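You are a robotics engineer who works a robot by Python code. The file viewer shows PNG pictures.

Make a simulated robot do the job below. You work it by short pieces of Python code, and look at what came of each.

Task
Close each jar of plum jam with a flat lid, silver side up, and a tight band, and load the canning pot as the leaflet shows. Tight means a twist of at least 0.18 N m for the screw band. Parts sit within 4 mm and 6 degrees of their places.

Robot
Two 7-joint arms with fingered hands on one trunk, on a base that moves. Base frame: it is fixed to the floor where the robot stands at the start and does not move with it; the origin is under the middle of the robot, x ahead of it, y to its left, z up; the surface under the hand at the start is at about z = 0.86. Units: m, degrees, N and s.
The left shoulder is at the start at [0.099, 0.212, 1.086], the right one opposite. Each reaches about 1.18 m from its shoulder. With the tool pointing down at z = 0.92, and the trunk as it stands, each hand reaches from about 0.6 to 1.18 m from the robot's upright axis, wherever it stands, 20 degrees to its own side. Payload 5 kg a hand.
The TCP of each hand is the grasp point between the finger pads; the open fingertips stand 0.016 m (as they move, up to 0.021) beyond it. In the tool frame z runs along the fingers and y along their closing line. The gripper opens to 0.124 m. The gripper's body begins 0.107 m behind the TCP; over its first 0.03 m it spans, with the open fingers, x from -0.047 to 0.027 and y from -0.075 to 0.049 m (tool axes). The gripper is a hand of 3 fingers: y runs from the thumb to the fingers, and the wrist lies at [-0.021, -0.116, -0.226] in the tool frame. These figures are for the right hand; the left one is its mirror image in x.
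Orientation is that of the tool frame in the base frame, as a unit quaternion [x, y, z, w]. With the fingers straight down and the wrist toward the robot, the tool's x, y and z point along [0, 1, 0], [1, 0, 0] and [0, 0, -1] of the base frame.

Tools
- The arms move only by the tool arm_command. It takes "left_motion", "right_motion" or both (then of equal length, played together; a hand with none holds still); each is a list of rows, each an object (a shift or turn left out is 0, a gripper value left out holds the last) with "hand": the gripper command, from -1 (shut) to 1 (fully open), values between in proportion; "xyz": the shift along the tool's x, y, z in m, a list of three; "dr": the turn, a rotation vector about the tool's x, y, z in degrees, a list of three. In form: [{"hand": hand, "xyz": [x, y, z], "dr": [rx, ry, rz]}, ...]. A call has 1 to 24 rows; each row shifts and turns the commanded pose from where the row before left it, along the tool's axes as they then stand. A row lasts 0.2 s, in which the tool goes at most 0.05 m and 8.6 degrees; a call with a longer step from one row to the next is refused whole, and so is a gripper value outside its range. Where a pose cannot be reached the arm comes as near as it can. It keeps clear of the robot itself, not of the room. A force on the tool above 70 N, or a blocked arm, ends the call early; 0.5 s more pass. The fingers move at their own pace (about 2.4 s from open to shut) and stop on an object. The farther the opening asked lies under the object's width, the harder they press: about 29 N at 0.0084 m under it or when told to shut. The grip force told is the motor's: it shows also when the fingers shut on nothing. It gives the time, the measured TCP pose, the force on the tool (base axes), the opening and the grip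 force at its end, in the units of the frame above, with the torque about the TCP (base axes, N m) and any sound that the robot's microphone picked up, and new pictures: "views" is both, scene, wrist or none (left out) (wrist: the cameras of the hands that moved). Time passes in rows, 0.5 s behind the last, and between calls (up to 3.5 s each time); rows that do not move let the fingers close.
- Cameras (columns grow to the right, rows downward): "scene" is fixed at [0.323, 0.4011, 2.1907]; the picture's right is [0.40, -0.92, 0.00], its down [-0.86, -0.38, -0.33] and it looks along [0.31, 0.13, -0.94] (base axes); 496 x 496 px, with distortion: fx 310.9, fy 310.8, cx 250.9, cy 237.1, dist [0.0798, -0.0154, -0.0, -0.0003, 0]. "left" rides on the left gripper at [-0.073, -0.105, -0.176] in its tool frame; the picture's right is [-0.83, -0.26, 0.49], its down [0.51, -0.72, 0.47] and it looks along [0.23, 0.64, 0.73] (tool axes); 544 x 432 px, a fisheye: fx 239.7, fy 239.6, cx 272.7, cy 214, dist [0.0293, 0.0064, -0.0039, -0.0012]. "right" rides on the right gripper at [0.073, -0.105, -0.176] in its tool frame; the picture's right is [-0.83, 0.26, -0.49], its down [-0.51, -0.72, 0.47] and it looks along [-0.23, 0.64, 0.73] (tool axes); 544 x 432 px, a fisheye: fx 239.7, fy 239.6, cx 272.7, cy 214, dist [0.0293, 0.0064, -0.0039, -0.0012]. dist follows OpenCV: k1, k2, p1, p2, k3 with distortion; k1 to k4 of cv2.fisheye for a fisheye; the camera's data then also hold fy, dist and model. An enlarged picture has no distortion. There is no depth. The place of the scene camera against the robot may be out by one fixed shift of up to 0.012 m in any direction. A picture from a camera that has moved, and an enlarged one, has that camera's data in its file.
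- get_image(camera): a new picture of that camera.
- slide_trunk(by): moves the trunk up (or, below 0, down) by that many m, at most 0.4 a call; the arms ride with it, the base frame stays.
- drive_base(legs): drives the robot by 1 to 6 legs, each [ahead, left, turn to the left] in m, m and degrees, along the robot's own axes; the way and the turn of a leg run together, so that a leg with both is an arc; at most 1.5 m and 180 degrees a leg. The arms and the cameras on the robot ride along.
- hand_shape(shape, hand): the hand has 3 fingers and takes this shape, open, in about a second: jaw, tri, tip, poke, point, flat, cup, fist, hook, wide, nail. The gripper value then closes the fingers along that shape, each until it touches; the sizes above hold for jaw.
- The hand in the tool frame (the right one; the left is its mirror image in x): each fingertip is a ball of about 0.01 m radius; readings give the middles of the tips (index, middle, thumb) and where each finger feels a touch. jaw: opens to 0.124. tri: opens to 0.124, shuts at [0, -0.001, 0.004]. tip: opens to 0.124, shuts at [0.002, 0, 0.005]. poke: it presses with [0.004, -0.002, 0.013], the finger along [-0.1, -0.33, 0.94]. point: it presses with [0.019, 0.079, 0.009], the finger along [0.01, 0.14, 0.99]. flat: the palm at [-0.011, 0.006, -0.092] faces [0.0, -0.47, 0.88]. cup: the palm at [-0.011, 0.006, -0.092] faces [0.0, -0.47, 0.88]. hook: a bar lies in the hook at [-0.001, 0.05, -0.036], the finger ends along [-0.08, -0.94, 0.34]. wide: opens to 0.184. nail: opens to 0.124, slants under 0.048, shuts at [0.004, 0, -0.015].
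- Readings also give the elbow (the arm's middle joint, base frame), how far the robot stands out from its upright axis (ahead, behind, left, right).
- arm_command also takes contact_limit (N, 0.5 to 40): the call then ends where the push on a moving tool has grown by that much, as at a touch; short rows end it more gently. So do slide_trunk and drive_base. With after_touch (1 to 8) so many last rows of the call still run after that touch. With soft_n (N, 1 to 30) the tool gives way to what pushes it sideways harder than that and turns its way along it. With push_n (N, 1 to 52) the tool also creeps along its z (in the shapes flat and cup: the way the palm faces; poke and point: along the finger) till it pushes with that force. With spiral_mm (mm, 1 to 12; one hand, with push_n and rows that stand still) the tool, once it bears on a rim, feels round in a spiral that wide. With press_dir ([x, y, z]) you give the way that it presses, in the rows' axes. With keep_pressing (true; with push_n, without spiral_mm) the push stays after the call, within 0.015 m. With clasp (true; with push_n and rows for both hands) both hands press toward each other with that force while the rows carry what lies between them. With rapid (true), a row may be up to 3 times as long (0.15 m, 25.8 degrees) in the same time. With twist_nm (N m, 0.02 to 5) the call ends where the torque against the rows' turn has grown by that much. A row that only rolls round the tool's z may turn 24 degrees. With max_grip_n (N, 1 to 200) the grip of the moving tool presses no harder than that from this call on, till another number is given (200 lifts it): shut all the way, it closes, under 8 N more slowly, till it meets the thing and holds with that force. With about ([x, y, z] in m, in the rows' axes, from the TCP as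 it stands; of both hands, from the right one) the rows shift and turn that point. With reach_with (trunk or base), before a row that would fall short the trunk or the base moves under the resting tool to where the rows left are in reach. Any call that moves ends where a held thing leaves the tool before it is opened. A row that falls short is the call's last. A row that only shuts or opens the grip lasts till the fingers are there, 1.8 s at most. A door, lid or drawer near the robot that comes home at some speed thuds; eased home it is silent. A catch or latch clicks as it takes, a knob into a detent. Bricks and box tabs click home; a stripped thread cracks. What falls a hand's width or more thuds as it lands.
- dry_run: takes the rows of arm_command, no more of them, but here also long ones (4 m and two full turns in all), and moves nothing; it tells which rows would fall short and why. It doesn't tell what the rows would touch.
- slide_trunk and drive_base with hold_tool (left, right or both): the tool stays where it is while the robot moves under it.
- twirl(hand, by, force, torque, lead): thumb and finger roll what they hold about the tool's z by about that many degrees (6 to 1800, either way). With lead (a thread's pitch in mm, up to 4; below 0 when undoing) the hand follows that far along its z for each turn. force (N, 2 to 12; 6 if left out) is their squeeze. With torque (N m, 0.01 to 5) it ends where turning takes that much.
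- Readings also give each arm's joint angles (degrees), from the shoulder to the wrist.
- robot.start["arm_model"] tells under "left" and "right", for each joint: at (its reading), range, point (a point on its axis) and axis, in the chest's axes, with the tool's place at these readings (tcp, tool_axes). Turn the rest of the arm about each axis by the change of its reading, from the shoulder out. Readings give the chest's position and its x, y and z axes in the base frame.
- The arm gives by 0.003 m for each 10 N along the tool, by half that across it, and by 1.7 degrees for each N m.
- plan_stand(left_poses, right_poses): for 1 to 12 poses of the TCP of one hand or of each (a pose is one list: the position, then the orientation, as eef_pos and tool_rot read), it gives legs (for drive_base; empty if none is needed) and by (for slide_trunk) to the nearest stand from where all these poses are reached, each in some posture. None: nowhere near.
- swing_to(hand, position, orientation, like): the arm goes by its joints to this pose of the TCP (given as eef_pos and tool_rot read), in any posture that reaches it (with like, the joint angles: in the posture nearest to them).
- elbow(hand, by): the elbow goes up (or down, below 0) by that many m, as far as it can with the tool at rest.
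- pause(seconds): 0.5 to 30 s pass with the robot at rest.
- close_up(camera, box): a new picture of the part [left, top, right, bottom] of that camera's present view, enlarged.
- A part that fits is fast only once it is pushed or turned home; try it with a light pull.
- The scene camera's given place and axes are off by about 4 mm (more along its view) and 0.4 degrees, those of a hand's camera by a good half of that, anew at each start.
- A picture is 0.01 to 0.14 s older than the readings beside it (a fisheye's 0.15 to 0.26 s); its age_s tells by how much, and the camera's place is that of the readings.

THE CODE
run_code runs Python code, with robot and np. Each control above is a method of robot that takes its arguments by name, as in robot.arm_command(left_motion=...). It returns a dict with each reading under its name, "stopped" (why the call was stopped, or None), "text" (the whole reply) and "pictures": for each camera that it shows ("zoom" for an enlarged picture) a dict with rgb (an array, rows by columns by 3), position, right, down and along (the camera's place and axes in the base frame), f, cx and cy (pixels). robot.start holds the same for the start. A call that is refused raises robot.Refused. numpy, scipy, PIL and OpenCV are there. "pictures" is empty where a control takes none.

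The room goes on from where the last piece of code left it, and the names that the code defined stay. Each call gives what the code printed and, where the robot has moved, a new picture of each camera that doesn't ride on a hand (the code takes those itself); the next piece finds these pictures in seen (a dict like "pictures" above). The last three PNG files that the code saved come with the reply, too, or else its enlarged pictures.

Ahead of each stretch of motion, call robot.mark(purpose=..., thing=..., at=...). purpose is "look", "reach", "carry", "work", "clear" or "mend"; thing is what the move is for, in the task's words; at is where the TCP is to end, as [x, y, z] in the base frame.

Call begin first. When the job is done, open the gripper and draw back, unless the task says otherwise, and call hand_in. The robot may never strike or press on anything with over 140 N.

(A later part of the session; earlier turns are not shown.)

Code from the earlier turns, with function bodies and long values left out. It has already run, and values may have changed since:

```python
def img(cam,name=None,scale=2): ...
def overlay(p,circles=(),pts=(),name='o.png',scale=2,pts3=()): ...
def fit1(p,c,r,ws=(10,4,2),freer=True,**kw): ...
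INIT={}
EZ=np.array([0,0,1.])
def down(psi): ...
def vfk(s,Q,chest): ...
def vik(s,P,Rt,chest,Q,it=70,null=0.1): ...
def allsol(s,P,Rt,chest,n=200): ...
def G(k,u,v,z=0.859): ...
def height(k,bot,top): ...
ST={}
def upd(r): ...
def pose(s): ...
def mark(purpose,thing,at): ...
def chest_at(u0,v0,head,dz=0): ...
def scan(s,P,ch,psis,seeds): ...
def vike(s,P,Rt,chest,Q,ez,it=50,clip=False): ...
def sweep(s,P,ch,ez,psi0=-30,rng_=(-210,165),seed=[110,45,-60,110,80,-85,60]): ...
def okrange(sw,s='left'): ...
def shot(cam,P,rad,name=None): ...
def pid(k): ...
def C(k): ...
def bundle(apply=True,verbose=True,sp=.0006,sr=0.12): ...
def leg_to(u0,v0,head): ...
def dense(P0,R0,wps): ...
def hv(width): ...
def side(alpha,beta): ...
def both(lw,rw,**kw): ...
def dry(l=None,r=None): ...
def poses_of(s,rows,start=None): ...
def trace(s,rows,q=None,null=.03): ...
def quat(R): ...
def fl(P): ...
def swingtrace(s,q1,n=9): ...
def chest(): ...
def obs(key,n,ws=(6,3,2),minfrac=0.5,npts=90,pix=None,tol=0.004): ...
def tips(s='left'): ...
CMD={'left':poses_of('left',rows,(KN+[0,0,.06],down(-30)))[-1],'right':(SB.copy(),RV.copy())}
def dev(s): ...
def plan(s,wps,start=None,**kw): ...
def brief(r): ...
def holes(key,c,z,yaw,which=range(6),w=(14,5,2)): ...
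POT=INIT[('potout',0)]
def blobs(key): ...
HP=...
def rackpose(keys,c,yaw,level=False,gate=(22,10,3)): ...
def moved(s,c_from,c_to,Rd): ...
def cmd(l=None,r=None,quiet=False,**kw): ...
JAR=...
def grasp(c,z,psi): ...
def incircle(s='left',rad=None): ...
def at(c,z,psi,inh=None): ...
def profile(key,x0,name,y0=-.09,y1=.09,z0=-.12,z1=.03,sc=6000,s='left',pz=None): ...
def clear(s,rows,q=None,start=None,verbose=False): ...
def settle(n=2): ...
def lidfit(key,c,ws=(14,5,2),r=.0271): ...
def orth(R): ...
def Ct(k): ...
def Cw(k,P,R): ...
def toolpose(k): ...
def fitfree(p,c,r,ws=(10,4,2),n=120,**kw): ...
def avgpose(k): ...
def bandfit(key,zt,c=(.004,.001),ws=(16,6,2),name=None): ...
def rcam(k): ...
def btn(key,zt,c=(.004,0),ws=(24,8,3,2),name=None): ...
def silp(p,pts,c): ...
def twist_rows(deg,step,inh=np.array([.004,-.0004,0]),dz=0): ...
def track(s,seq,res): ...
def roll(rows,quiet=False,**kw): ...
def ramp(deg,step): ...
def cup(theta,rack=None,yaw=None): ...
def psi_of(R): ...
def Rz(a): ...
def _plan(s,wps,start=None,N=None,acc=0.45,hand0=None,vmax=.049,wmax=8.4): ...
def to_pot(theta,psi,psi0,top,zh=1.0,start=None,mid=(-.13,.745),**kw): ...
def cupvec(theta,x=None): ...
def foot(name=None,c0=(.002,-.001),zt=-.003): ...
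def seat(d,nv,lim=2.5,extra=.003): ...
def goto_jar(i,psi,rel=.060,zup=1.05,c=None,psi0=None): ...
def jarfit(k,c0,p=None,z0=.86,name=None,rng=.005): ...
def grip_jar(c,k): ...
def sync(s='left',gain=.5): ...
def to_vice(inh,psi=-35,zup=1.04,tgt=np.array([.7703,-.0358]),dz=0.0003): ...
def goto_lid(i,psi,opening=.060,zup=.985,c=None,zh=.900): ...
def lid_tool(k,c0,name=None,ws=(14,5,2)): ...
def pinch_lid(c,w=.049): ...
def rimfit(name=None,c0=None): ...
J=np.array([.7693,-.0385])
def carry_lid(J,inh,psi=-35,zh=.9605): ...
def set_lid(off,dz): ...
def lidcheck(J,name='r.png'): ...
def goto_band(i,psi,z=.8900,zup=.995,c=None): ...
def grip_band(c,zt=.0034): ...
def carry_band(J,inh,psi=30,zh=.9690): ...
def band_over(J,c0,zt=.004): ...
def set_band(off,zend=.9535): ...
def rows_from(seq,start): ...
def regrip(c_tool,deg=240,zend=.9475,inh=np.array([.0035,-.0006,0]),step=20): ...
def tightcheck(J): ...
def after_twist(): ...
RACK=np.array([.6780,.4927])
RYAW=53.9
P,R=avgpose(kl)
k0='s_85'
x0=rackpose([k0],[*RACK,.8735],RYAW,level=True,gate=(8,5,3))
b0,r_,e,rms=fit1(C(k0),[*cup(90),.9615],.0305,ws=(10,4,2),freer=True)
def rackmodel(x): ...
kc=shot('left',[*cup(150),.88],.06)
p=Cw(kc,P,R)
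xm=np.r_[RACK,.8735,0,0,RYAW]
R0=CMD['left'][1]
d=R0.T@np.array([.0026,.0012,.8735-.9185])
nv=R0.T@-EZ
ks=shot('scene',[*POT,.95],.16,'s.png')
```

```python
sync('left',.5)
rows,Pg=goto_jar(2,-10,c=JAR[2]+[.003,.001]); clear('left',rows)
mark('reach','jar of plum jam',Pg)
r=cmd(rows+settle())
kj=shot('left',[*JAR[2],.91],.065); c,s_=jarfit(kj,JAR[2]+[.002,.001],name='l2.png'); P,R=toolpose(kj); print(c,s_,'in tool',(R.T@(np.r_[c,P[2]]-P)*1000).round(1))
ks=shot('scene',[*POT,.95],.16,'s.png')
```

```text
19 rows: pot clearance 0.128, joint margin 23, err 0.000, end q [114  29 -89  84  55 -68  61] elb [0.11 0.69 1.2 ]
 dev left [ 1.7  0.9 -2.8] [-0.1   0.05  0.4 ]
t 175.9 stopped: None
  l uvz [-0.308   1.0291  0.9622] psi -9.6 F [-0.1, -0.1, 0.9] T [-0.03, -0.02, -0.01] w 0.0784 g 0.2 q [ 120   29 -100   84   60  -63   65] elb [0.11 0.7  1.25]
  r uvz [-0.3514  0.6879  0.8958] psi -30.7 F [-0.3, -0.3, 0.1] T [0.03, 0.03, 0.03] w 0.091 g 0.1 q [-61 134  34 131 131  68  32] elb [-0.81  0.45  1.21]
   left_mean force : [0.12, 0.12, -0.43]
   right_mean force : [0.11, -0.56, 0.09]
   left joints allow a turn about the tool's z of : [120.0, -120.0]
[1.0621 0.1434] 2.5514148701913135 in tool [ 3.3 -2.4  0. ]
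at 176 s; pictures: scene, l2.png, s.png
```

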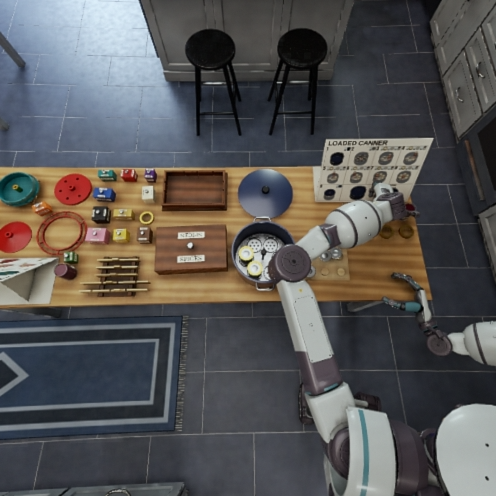

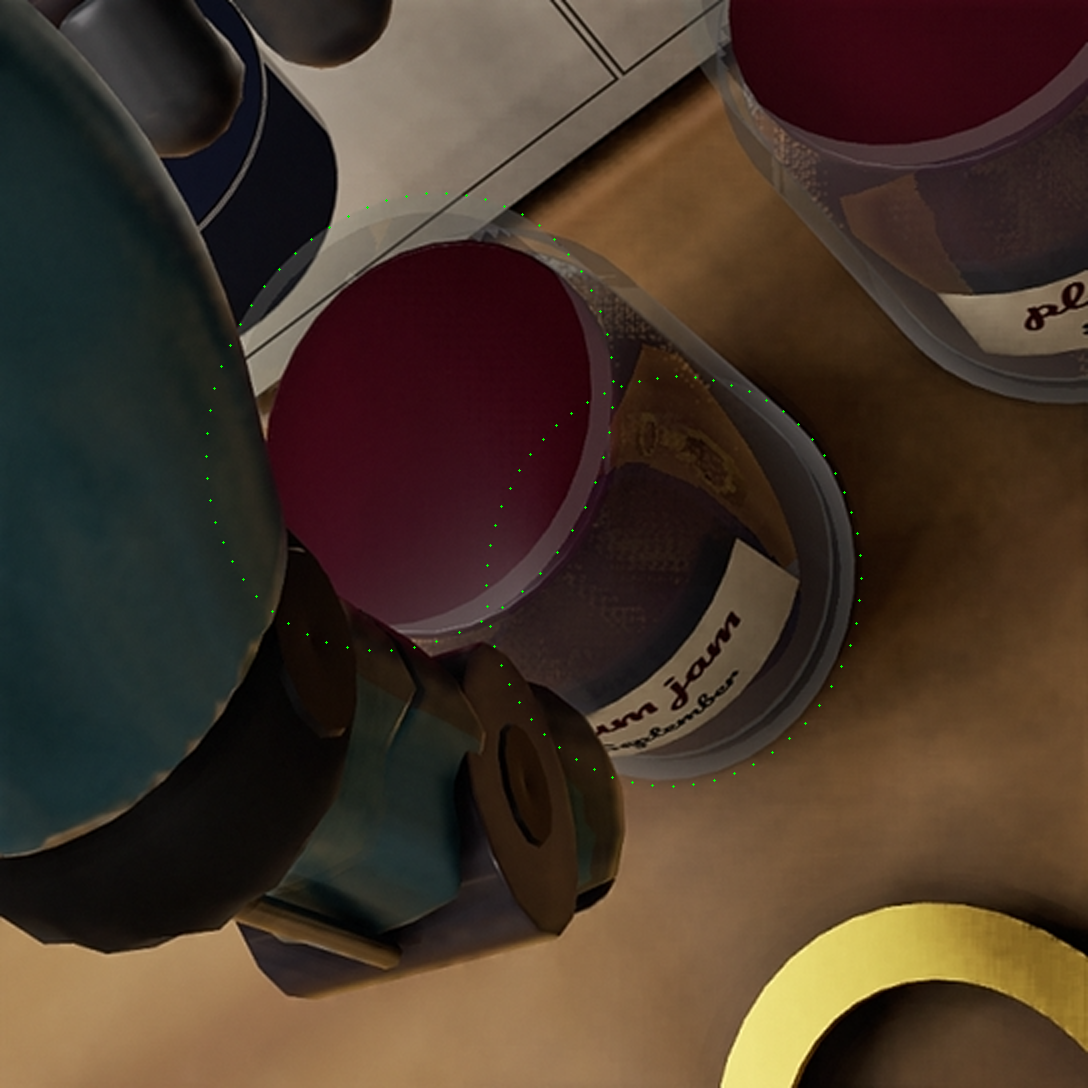

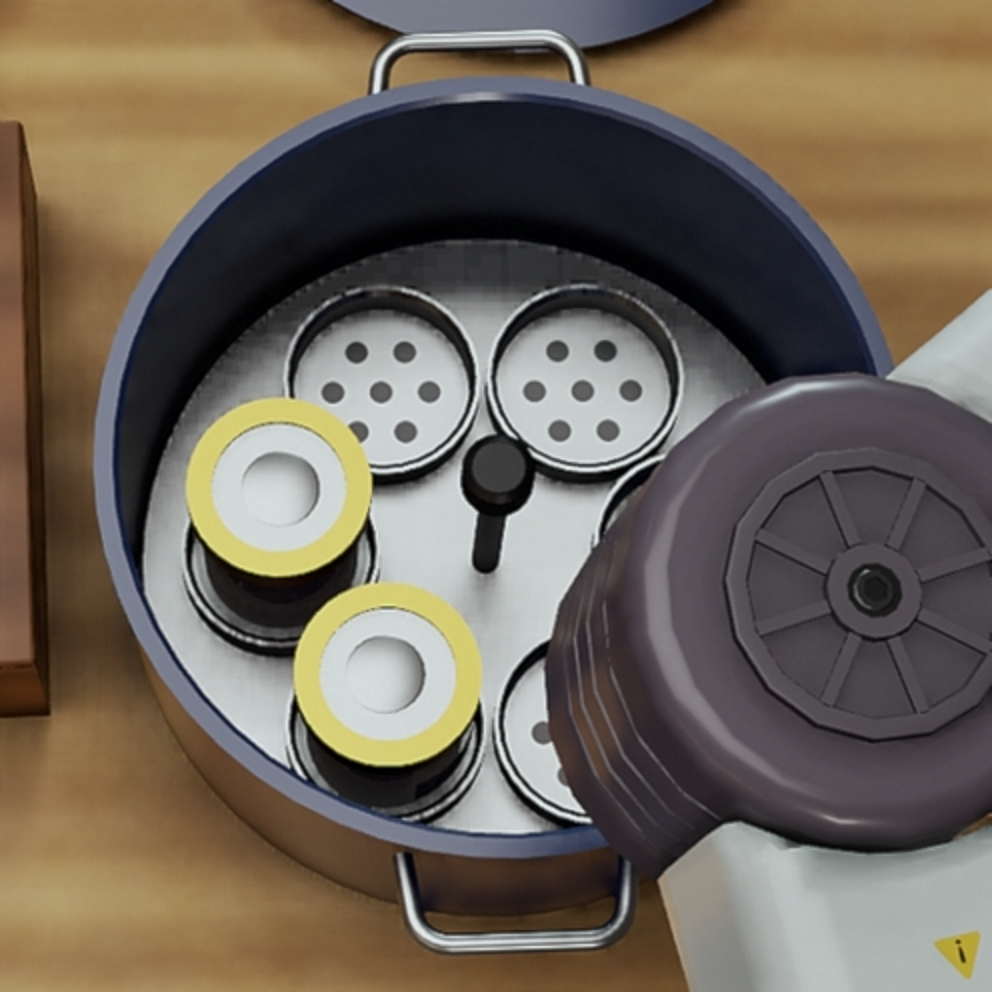

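```python
PL={}
def potcheck(ks,ths):
    x0=rackpose([ks],[*RACK,.8735],RYAW,level=True,gate=(8,5,3))
    for t in ths:
        b0,r_,e,rms=fit1(C(ks),[*cup(t),.9615],.0305,ws=(10,4,2),freer=True); bb,rb,eb,_=fit1(C(ks),[*b0[:2],.9597],.0131,ws=(5,3,2),freer=True)
        PL[t]=b0[:2]-cup(t,x0[:2],x0[5]); print(t,'band r',round(r_*1000,2),len(e),round(rms,2),'vs cup',(PL[t]*1000).round(1),'button vs band',((bb-b0)[:2]*1000).round(1))
potcheck(ks,(90,150))
sync('left',.6)
r=grip_jar(c,kj)
kj=shot('left',[*JAR[2],.91],.06); c,s_=jarfit(kj,c,name='l2.png'); P,R=toolpose(kj); inh=R.T@(np.r_[c,P[2]]-P); print(c,s_,'in tool',(inh*1000).round(1))
```

```text
['s_118'] rack [0.677  0.4919 0.8735] tilt [0. 0.] yaw 53.87 n [14] rms 0.24
90 band r 30.3 87 0.2 vs cup [1.7 0.2] button vs band [ 0.2 -0.9]
150 band r 30.26 90 0.2 vs cup [0.4 0.5] button vs band [-0.1  0.7]
 dev left [ 0.7  1.3 -1.5] [-0.04  0.02  0.16]
t 179.1 stopped: None
  l uvz [-0.3079  1.0273  0.9396] psi -9.6 F [-0.7, -1.1, 0.3] T [0.0, -0.02, -0.01] w 0.044 g 28.7 q [ 119   29 -100   84   58  -62   66] elb [0.11 0.69 1.23]
  r uvz [-0.3514  0.6881  0.8956] psi -30.7 F [0.0, -0.6, -0.6] T [-0.02, 0.02, 0.01] w 0.091 g 0.1 q [-61 134  34 131 131  68  32] elb [-0.81  0.45  1.21]
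   left_touch : [[-0.0054, 0.0259, 0.0063], [0.0127, 0.0264, 0.0057], [0.0018, -0.0246, 0.0045]]
   left joints allow a turn about the tool's z of : [120.0, -120.0]
[1.0619 0.1441] 2.3297918523226055 in tool [4.2 0.2 0. ]
at 179 s; pictures: scene, l2.png
```

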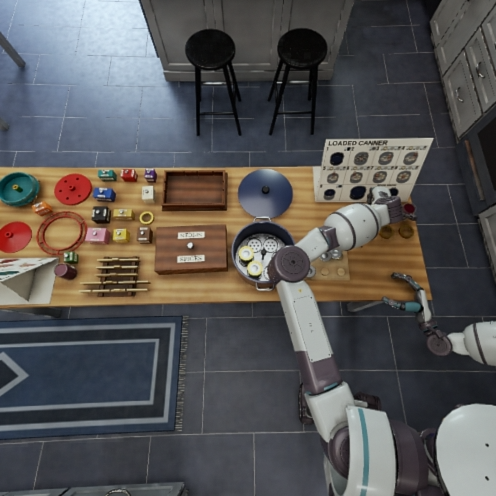

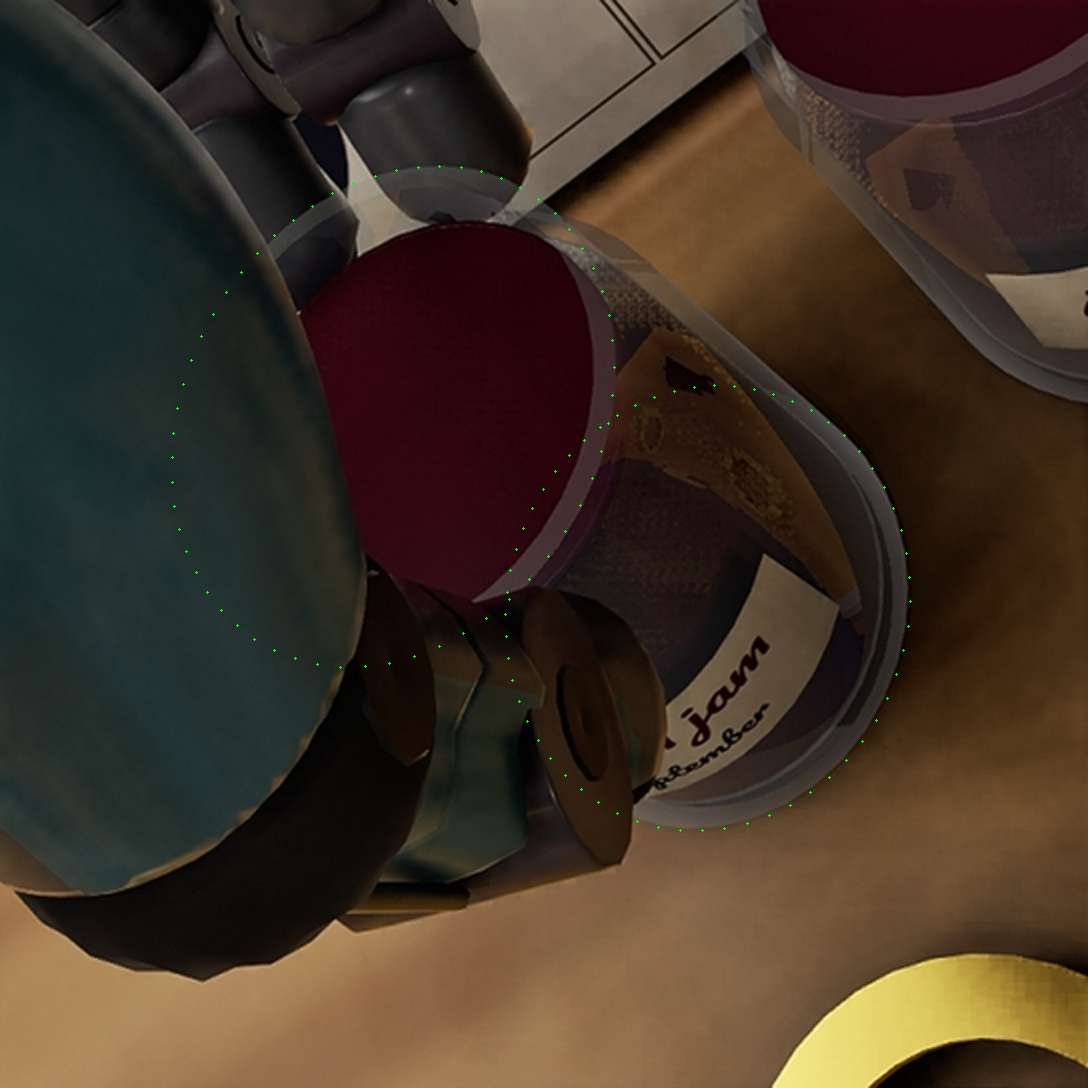

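```python
def to_vice(inh,psi=-30,zup=1.04,tgt=np.array([.7690,-.0382]),dz=0.0003):
    P0,R0=CMD['left']; Rv=Rz(psi-psi_of(R0))@R0; Pv=np.r_[tgt,P0[2]+dz]-Rv@np.r_[inh[:2],0]
    lw=[(np.r_[P0[:2],zup-.01],R0,{'r':.05,'v':.035}),(np.r_[Pv[:2],zup],Rv,{'r':.03}),(Pv+[0,0,.015],Rv,{'v':.03}),(Pv,Rv,{'v':.007})]
    return plan('left',lw,acc=.35),Pv
sync('left',.6)
L,Pv=to_vice(inh); clear('left',L)
mark('carry','jar of plum jam to the right hand that holds it for closing',Pv)
r=cmd(L+settle())
kj=shot('left',[*J,.91],.075); c,s_=jarfit(kj,J,name='l2.png'); print(c,s_)
```

```text
16 rows: pot clearance 0.132, joint margin 13, err 0.000, end q [113  35 -95 130  46 -79  81] elb [0.16 0.68 1.2 ]
 dev left [-1.2  0.1  1.7] [-0.12  0.06 -0.14]
t 182.8 stopped: None
  l uvz [-0.356   0.683   0.9422] psi -30.1 F [-0.3, 0.2, -3.1] T [0.03, 0.01, -0.01] w 0.0414 g 28.8 q [ 120   34 -102  130   47  -74   85] elb [0.15 0.68 1.25]
  r uvz [-0.3515  0.6882  0.8954] psi -30.7 F [-0.9, 0.4, 0.0] T [0.03, -0.03, -0.01] w 0.091 g 0.1 q [-61 134  34 131 131  68  32] elb [-0.81  0.45  1.21]
   left_mean force : [-0.26, -0.15, -2.77]
   left_touch : [[-0.0055, 0.0254, 0.0063], [0.0124, 0.0278, 0.0051], [0.0006, -0.025, 0.0038]]
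   right_mean force : [-0.03, -0.23, 0.08]
   left joints allow a turn about the tool's z of : [240.0, -90.0]
[ 0.7692 -0.0382] 2.3831425599320752
at 183 s; pictures: scene, l2.png
```

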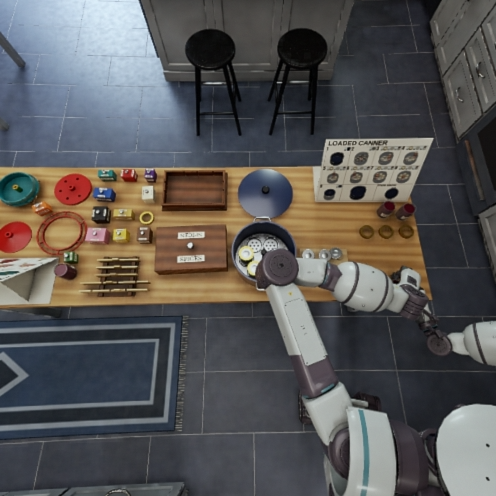

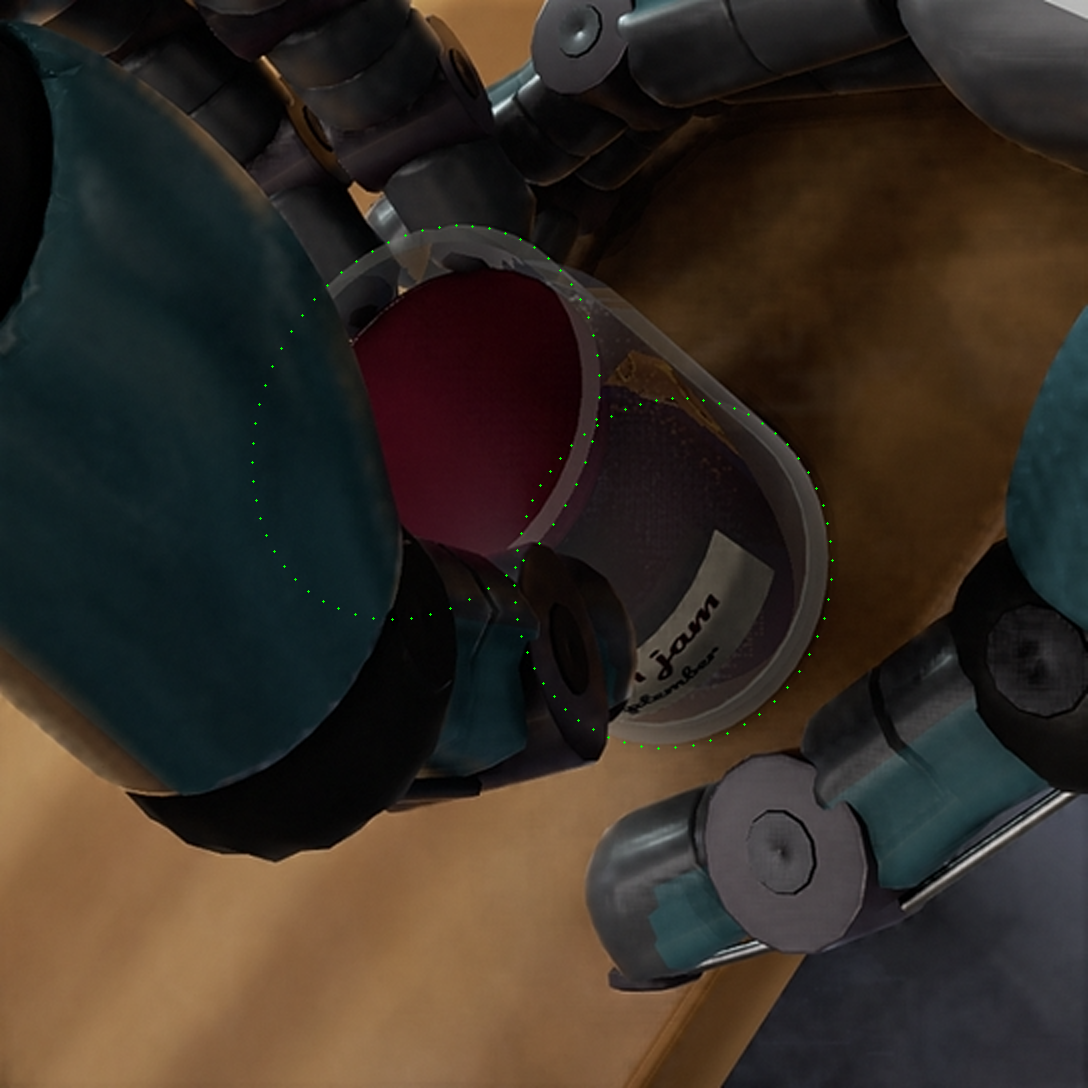

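```python
r=cmd([{'xyz':[0,0,.0013]},{'xyz':[0,0,.0012]},{}],quiet=True); print(ST['left_wrist_force'],pose('left')[0])
mark('clear','jar of plum jam, now held by the right hand',CMD['left'][0])
r=cmd([{'hand':hv(.076)}],[{'hand':-1}])
kj=shot('left',[*J,.91],.075); J,s_=jarfit(kj,J); print(J,s_)
kr=shot('right',[*J,.925],.06); RP=avgpose(kr); sync('right',.7); sync('left',.5)
rows,Pg=goto_lid(1,5,c=INIT[('lid',1)]+[.001,.0005]); clear('left',rows)
mark('reach','flat lid',Pg-[0,0,.016])
r=cmd(rows+settle())
kl=shot('left',[*INIT[('lid',1)],.876],.065); P,R=avgpose(kl); c0=R.T@(np.r_[INIT[('lid',1)],.8794]-P); c,b=lid_tool(kl,c0,'l.png',ws=(20,8,3,2))
kr=rimfit('r.png',c0=J)
```

```text
[0.3, 0.9, 3.1] [ 0.7688 -0.043   0.9419]
 dev left [-0.3 -0.8  4.3] [-0.12  0.06 -0.14]
 dev right [ 0.5  0.2 -0.1] [0.05 0.28 0.12]
t 186.4 stopped: None
  l uvz [-0.3552  0.6821  0.9423] psi -30.1 F [0.0, -0.7, 0.1] T [0.01, 0.0, -0.01] w 0.0774 g 0.1 q [ 120   34 -102  130   47  -74   85] elb [0.15 0.68 1.25]
  r uvz [-0.3509  0.6883  0.8954] psi -30.6 F [-1.0, 0.7, 0.4] T [-0.03, -0.06, 0.0] w 0.0505 g 29.0 q [-61 134  34 131 131  68  32] elb [-0.81  0.45  1.21]
   left_mean force : [0.12, -0.02, -0.22]
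   right_mean force : [0.18, -0.03, 0.2]
   right_touch : [[0.0092, 0.0251, 0.0027], [-0.0154, 0.0259, 0.0034], [-0.0001, -0.0316, 0.002]]
   left joints allow a turn about the tool's z of : [240.0, -90.0]
   right joints allow a turn about the tool's z of : [160.0, -360.0]
[ 0.7692 -0.0378] 2.2624799574089636
10 rows: pot clearance 0.087, joint margin 13, err 0.000, end q [112  58 -98 123  43 -77  88] elb [0.32 0.57 1.2 ]
 dev left [ 2.1  0.2 -0.7] [-0.   -0.   -0.13]
t 189.2 stopped: None
  l uvz [-0.1035  0.8319  0.8993] psi 4.9 F [-0.5, 0.2, 0.1] T [0.01, -0.03, 0.0] w 0.0594 g 0.0 q [ 118   57 -105  123   44  -75   91] elb [0.32 0.58 1.23]
  r uvz [-0.3512  0.6881  0.8955] psi -30.7 F [0.8, 0.4, 0.1] T [-0.01, -0.07, -0.01] w 0.0461 g 28.9 q [-61 135  34 130 131  68  32] elb [-0.81  0.45  1.21]
   left_mean force : [0.19, -0.14, 0.01]
   right_mean force : [0.03, 0.31, -0.08]
   right_touch : [[0.0083, 0.0248, 0.0026], [-0.0147, 0.0261, 0.0042], [-0.0009, -0.0317, 0.0024]]
   left joints allow a turn about the tool's z of : [240.0, -90.0]
rim [ 2.3  0.7 20.3] 81 0.57 free [ 2.3  0.7 20.2] | button [ 2.4  0.6 20.3] 107 0.55 free [ 3.3  1.9 22.6]
at 189 s; pictures: scene, l.png, r.png
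```

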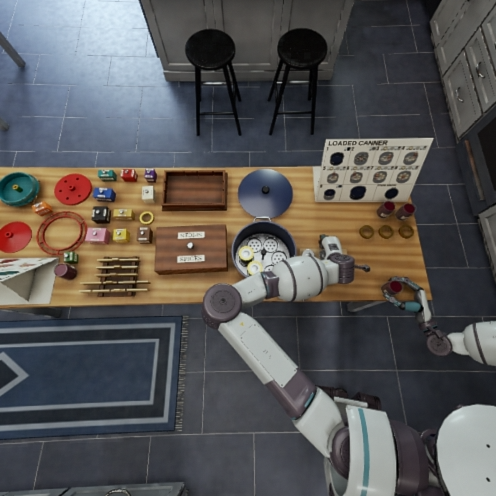

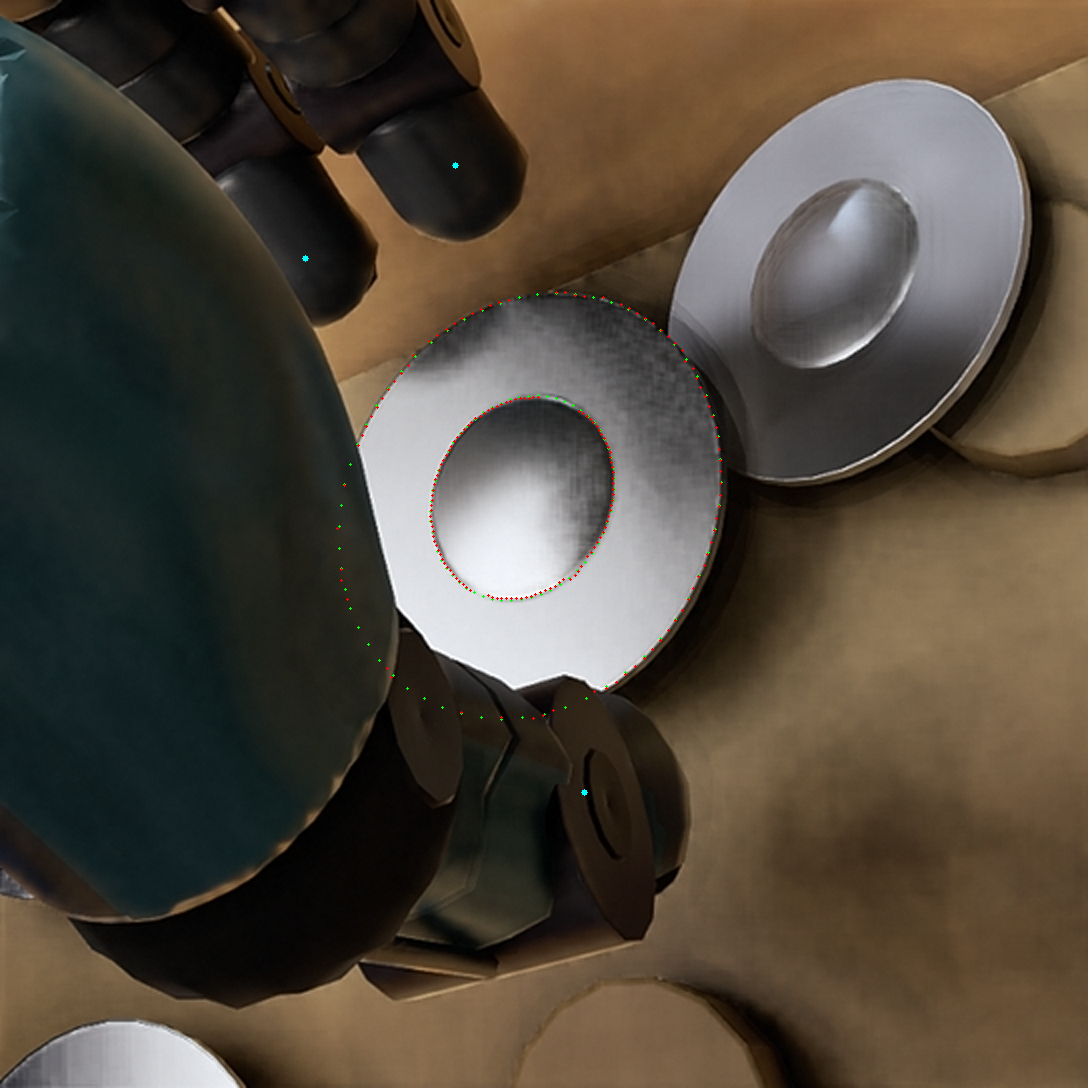

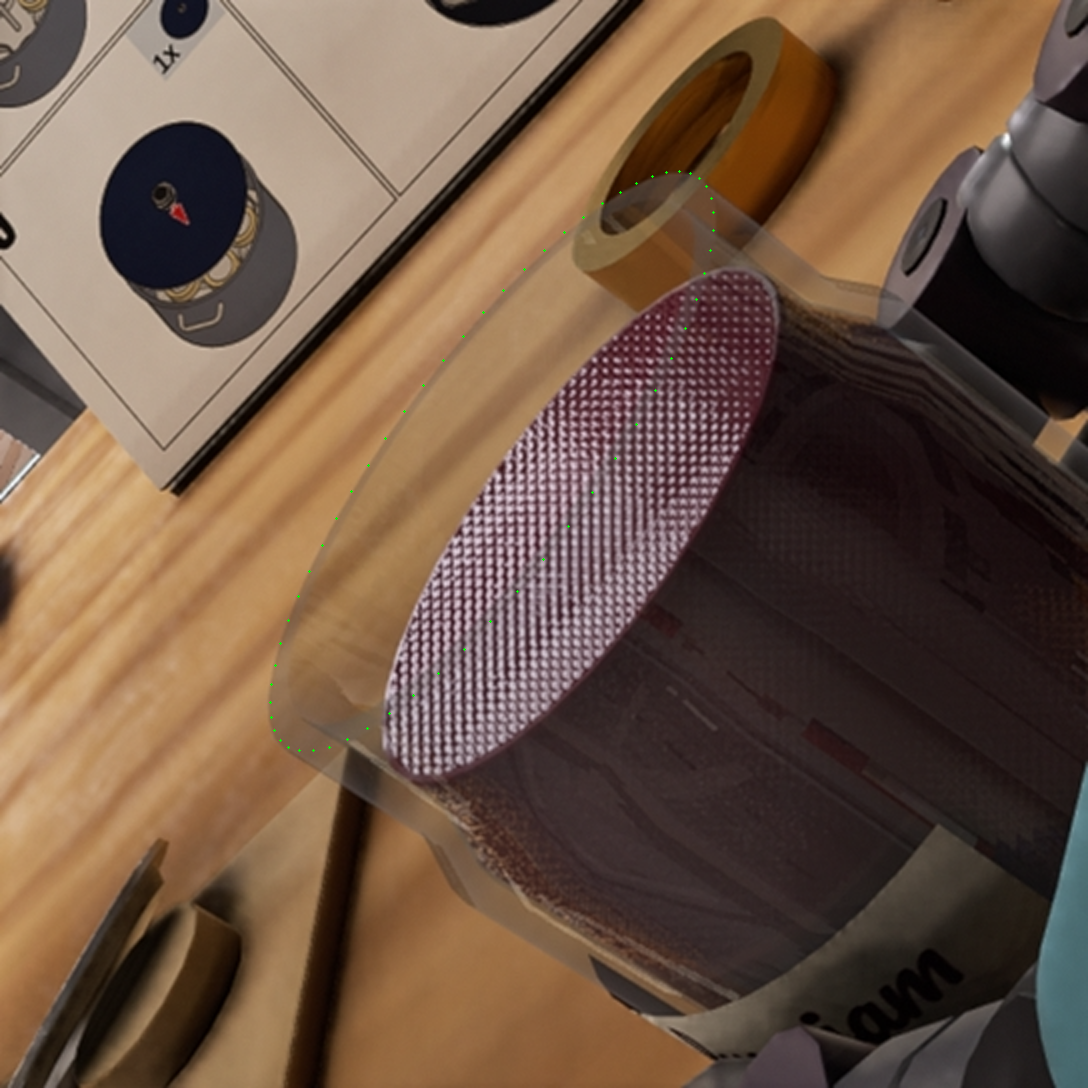

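```python
KLID2=kl; PLID2=(P,R)
sync('left',.5)
r=pinch_lid([.0027,.0009,.0206])
kl=shot('left',pose('left')[0],.05); c,b=lid_tool(kl,[.004,0,.0046],'l.png'); print(ST['left_fingertips'])
kr=shot('right',[*INIT[('lid',1)],.88],.06,'r.png')
```

```text
dev left [-0.7 -0.2  1.4] [-0.   -0.   -0.06]
t 191.7 stopped: None
  l uvz [-0.1064  0.8323  0.885 ] psi 4.9 F [-0.2, -0.2, 1.2] T [-0.01, 0.0, 0.01] w 0.0468 g 1.5 q [ 116   57 -106  122   42  -74   91] elb [0.31 0.58 1.22]
  r uvz [-0.3512  0.688   0.8955] psi -30.5 F [-0.9, 0.3, -0.9] T [-0.02, -0.01, -0.04] w 0.0458 g 28.8 q [-61 135  34 130 131  68  32] elb [-0.81  0.45  1.21]
   left_mean force : [0.21, 0.07, 0.47]
   left_touch : [[-0.0038, 0.0264, 0.0046], [0.0139, 0.0254, 0.0054], [0.0025, -0.0263, 0.004]]
   right_mean force : [-0.1, 0.65, -0.06]
   right_touch : [[0.0076, 0.0247, 0.0018], [-0.0159, 0.0262, 0.0041], [0.0, -0.031, 0.0029]]
   left joints allow a turn about the tool's z of : [240.0, -90.0]
rim [6.3 0.5 4.6] 44 0.47 free [ 5.9 -0.5  2.9] | button [6.6 0.3 4.6] 88 0.52 free [7.1 1.  5.9]
[[-0.0083, 0.0325, 0.0052], [0.016, 0.0338, 0.0054], [0.0004, -0.035, 0.0037]]
at 192 s; pictures: scene, l.png, r.png
```

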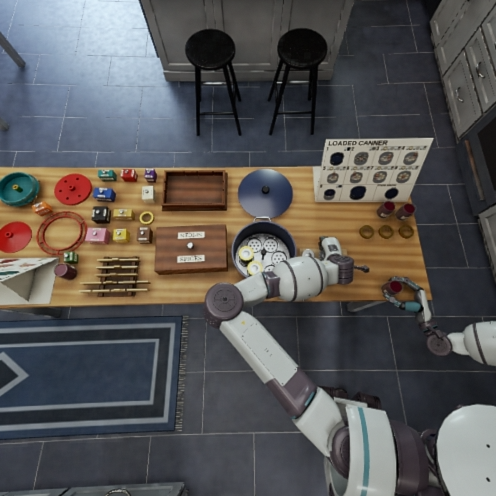

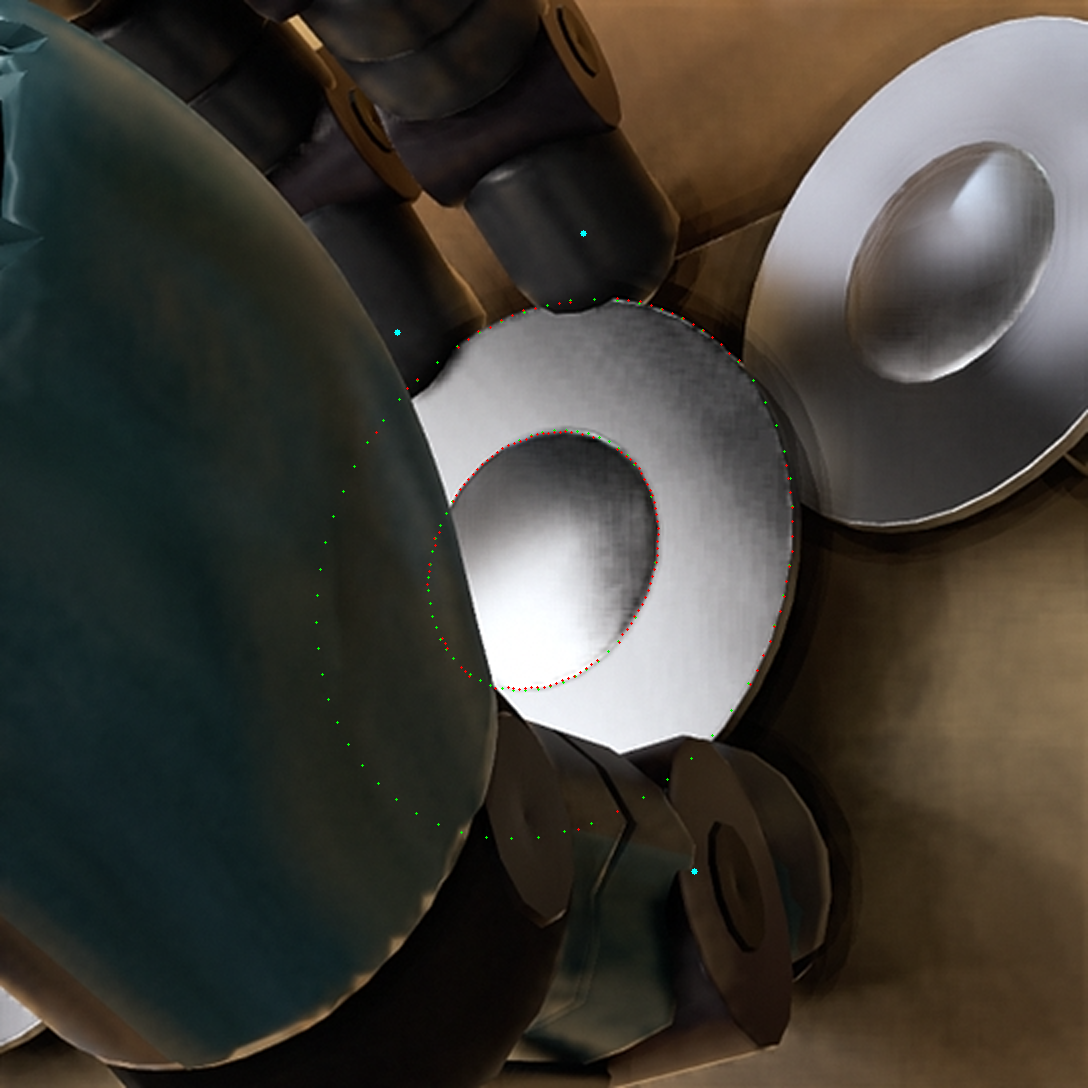

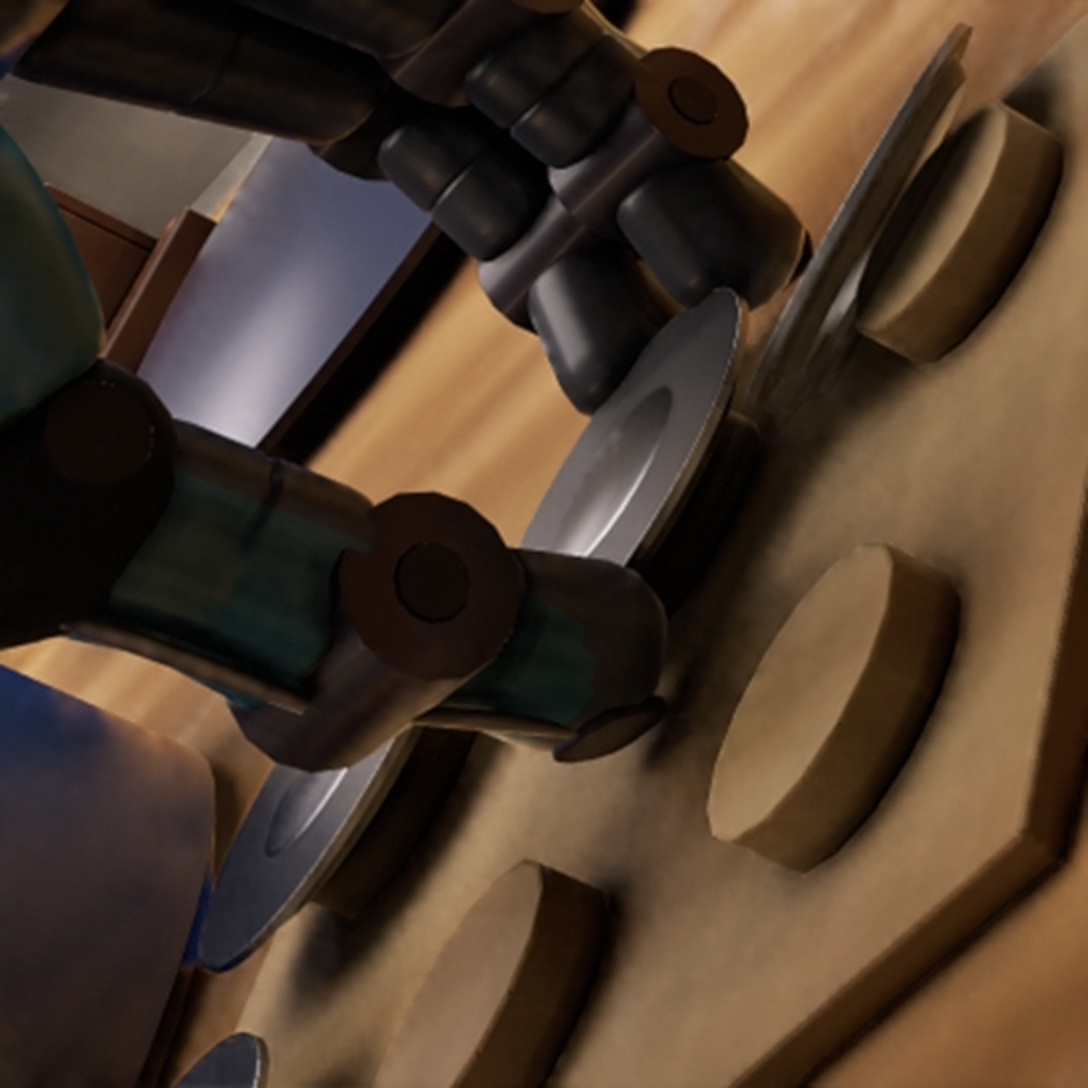

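```python
sync('left',.5)
rows,Ph=carry_lid(J,np.array([.0064,.0003]),psi=-25); clear('left',rows)
mark('carry','flat lid onto the jar, silver side up',Ph-[0,0,.01])
r=cmd(rows+settle(1))
def lid_over(J,c0):
    kl=shot('left',pose('left')[0]+[0,0,-.02],.06); c,b=lid_tool(kl,[*c0,.0046])
    kr=shot('right',[*J,.945],.042); p=rcam(kr); P,R=avgpose(kl); cw=P+R@((c+b)/2); print('lid by left',cw)
    cr,e,rms=fitfree(p,cw,.0271,ws=(10,4,2)); print('lid by right',cr,len(e),round(rms,2)); overlay(p,[(np.r_[J,.9445],.027),(cr,.0271)],pts=e,name='r.png')
    cj,s_=jarfit(kl,J,p=Cw(kl,P,R),name='l.png',rng=.003); o=p['position']; cr2=o+(cr-o)*(cw[2]-o[2])/(cr[2]-o[2])
    print('offset: same picture',((cj-cw[:2])*1000).round(1),'right',((J-cr2[:2])*1000).round(1),'pose',((J-cw[:2])*1000).round(1)); return cw
cw=lid_over(J,(.0064,.0003))
```

```text
14 rows: pot clearance 0.088, joint margin 13, err 0.000, end q [115  33 -95 131  48 -83  86] elb [0.14 0.68 1.21]
 dev left [-2.4 -0.  -1. ] [ 0.11 -0.04  0.05]
t 194.8 stopped: None
  l uvz [-0.3591  0.6825  0.9595] psi -24.9 F [0.1, -0.9, 0.5] T [0.01, -0.02, 0.0] w 0.0471 g 0.7 q [ 121   32 -101  130   49  -78   90] elb [0.13 0.68 1.25]
  r uvz [-0.3516  0.6882  0.8955] psi -30.6 F [1.5, 0.0, 0.1] T [0.01, 0.01, 0.01] w 0.0457 g 29.0 q [-61 134  34 131 131  68  32] elb [-0.81  0.45  1.21]
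   left_mean force : [-0.29, -0.12, -0.36]
   left_touch : [None, [0.014, 0.0262, 0.0051], [0.002, -0.0269, 0.0059]]
   right_mean force : [1.14, -0.09, 0.78]
   right_touch : [[0.0081, 0.0246, 0.0028], [-0.0161, 0.0259, 0.0041], [0.0001, -0.0307, 0.0022]]
   left joints allow a turn about the tool's z of : [250.0, -90.0]
rim [ 6.1 -0.7  4.6] 48 0.51 free [ 5.6 -1.6  2.8] | button [ 6.2 -0.7  4.6] 87 0.45 free [7.5 1.2 8.2]
lid by left [ 0.769  -0.0406  0.9553]
lid by right [ 0.7687 -0.0386  0.9548] 58 0.77
offset: same picture [0.7 0.4] right [1.9 2.5] pose [0.2 2.8]
at 195 s; pictures: scene, r.png, l.png
```

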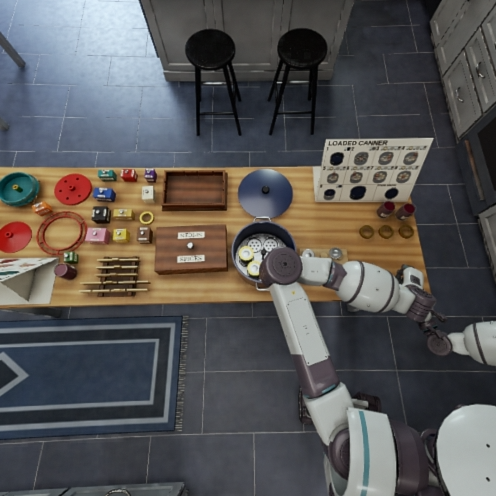

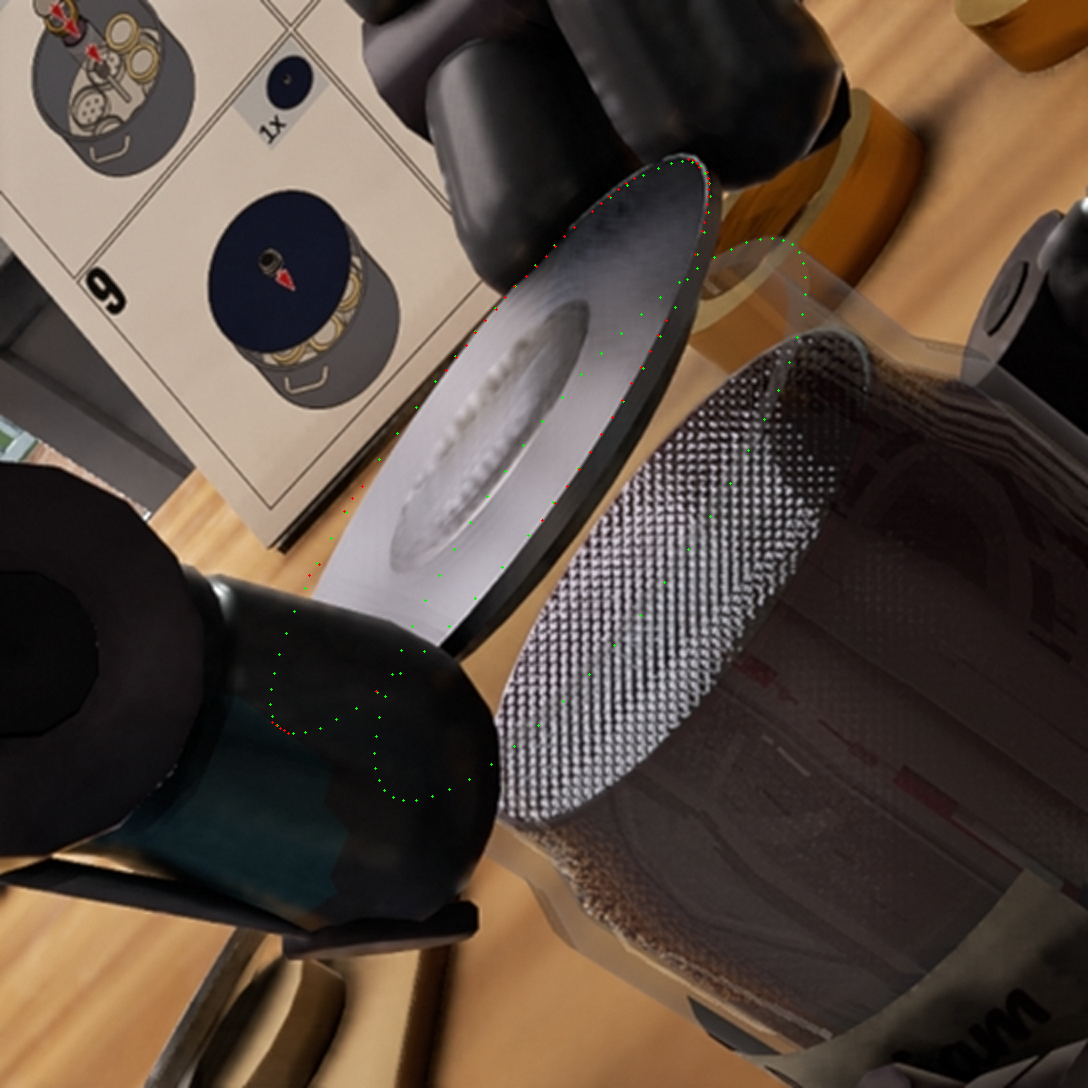

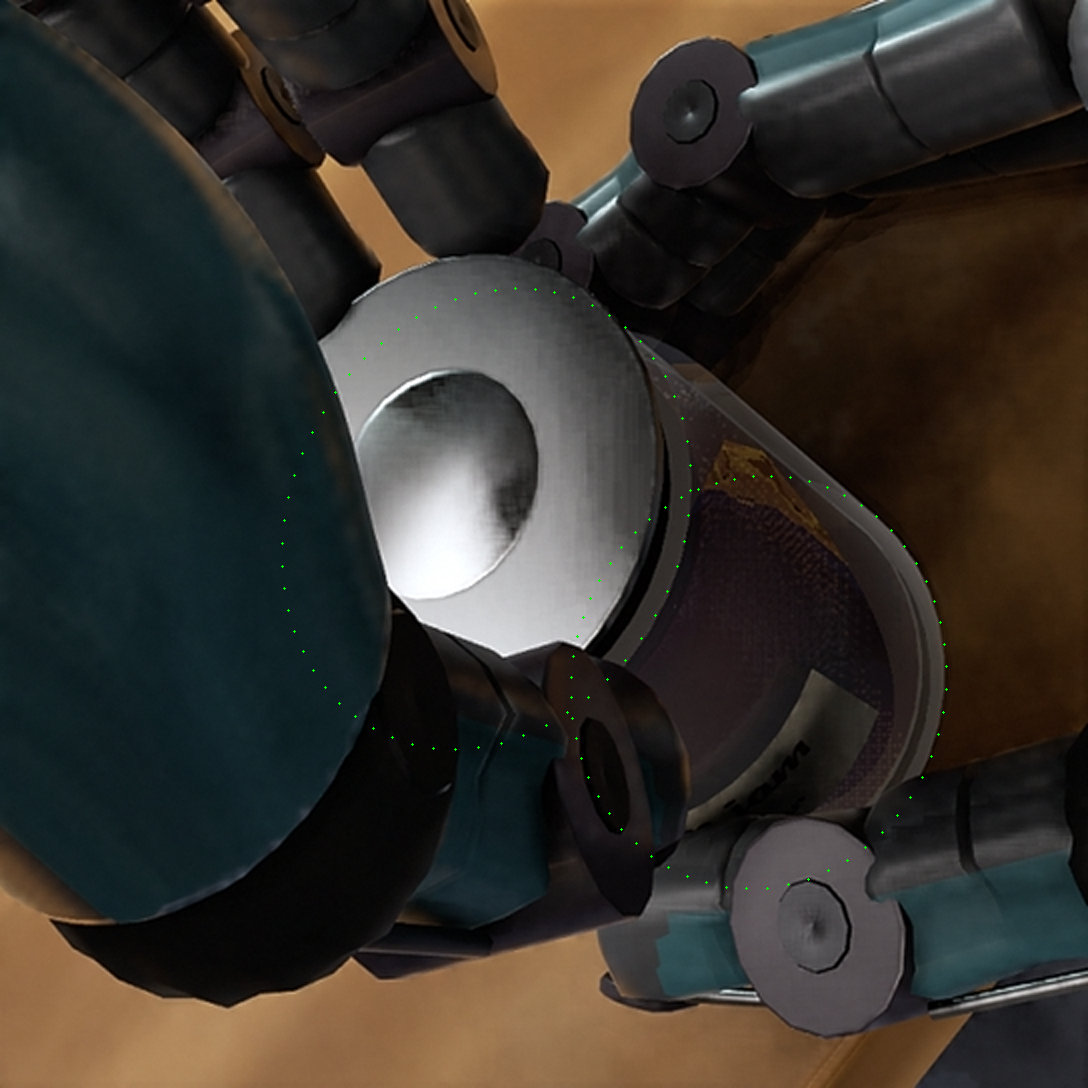

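```python
r=set_lid([.0006,.0008],-.0085)
c=lidcheck(J)
```

```text
dev left [ 0.2  0.7 -0.1] [ 0.21 -0.08  0.05]
t 195.8 stopped: None
  l uvz [-0.356   0.6841  0.9519] psi -24.9 F [-0.4, 0.2, 1.8] T [-0.01, 0.04, -0.02] w 0.0468 g 0.6 q [ 121   32 -101  130   48  -78   90] elb [0.14 0.68 1.25]
  r uvz [-0.3516  0.6882  0.8956] psi -30.6 F [1.7, 0.6, 0.2] T [-0.02, -0.02, -0.01] w 0.0457 g 29.4 q [-61 134  34 130 131  68  32] elb [-0.81  0.45  1.21]
   left_touch : [None, [0.0137, 0.025, 0.005], [0.0013, -0.0271, 0.0061]]
   right_touch : [[0.0084, 0.025, 0.0028], [-0.0162, 0.0259, 0.0042], [0.0005, -0.0309, 0.0035]]
   left joints allow a turn about the tool's z of : [250.0, -90.0]
lid at z .9463 [ 0.77   -0.0368  0.9463] 44 0.59 free [ 0.764  -0.042   0.9487]
at 196 s; pictures: scene, r.png
```

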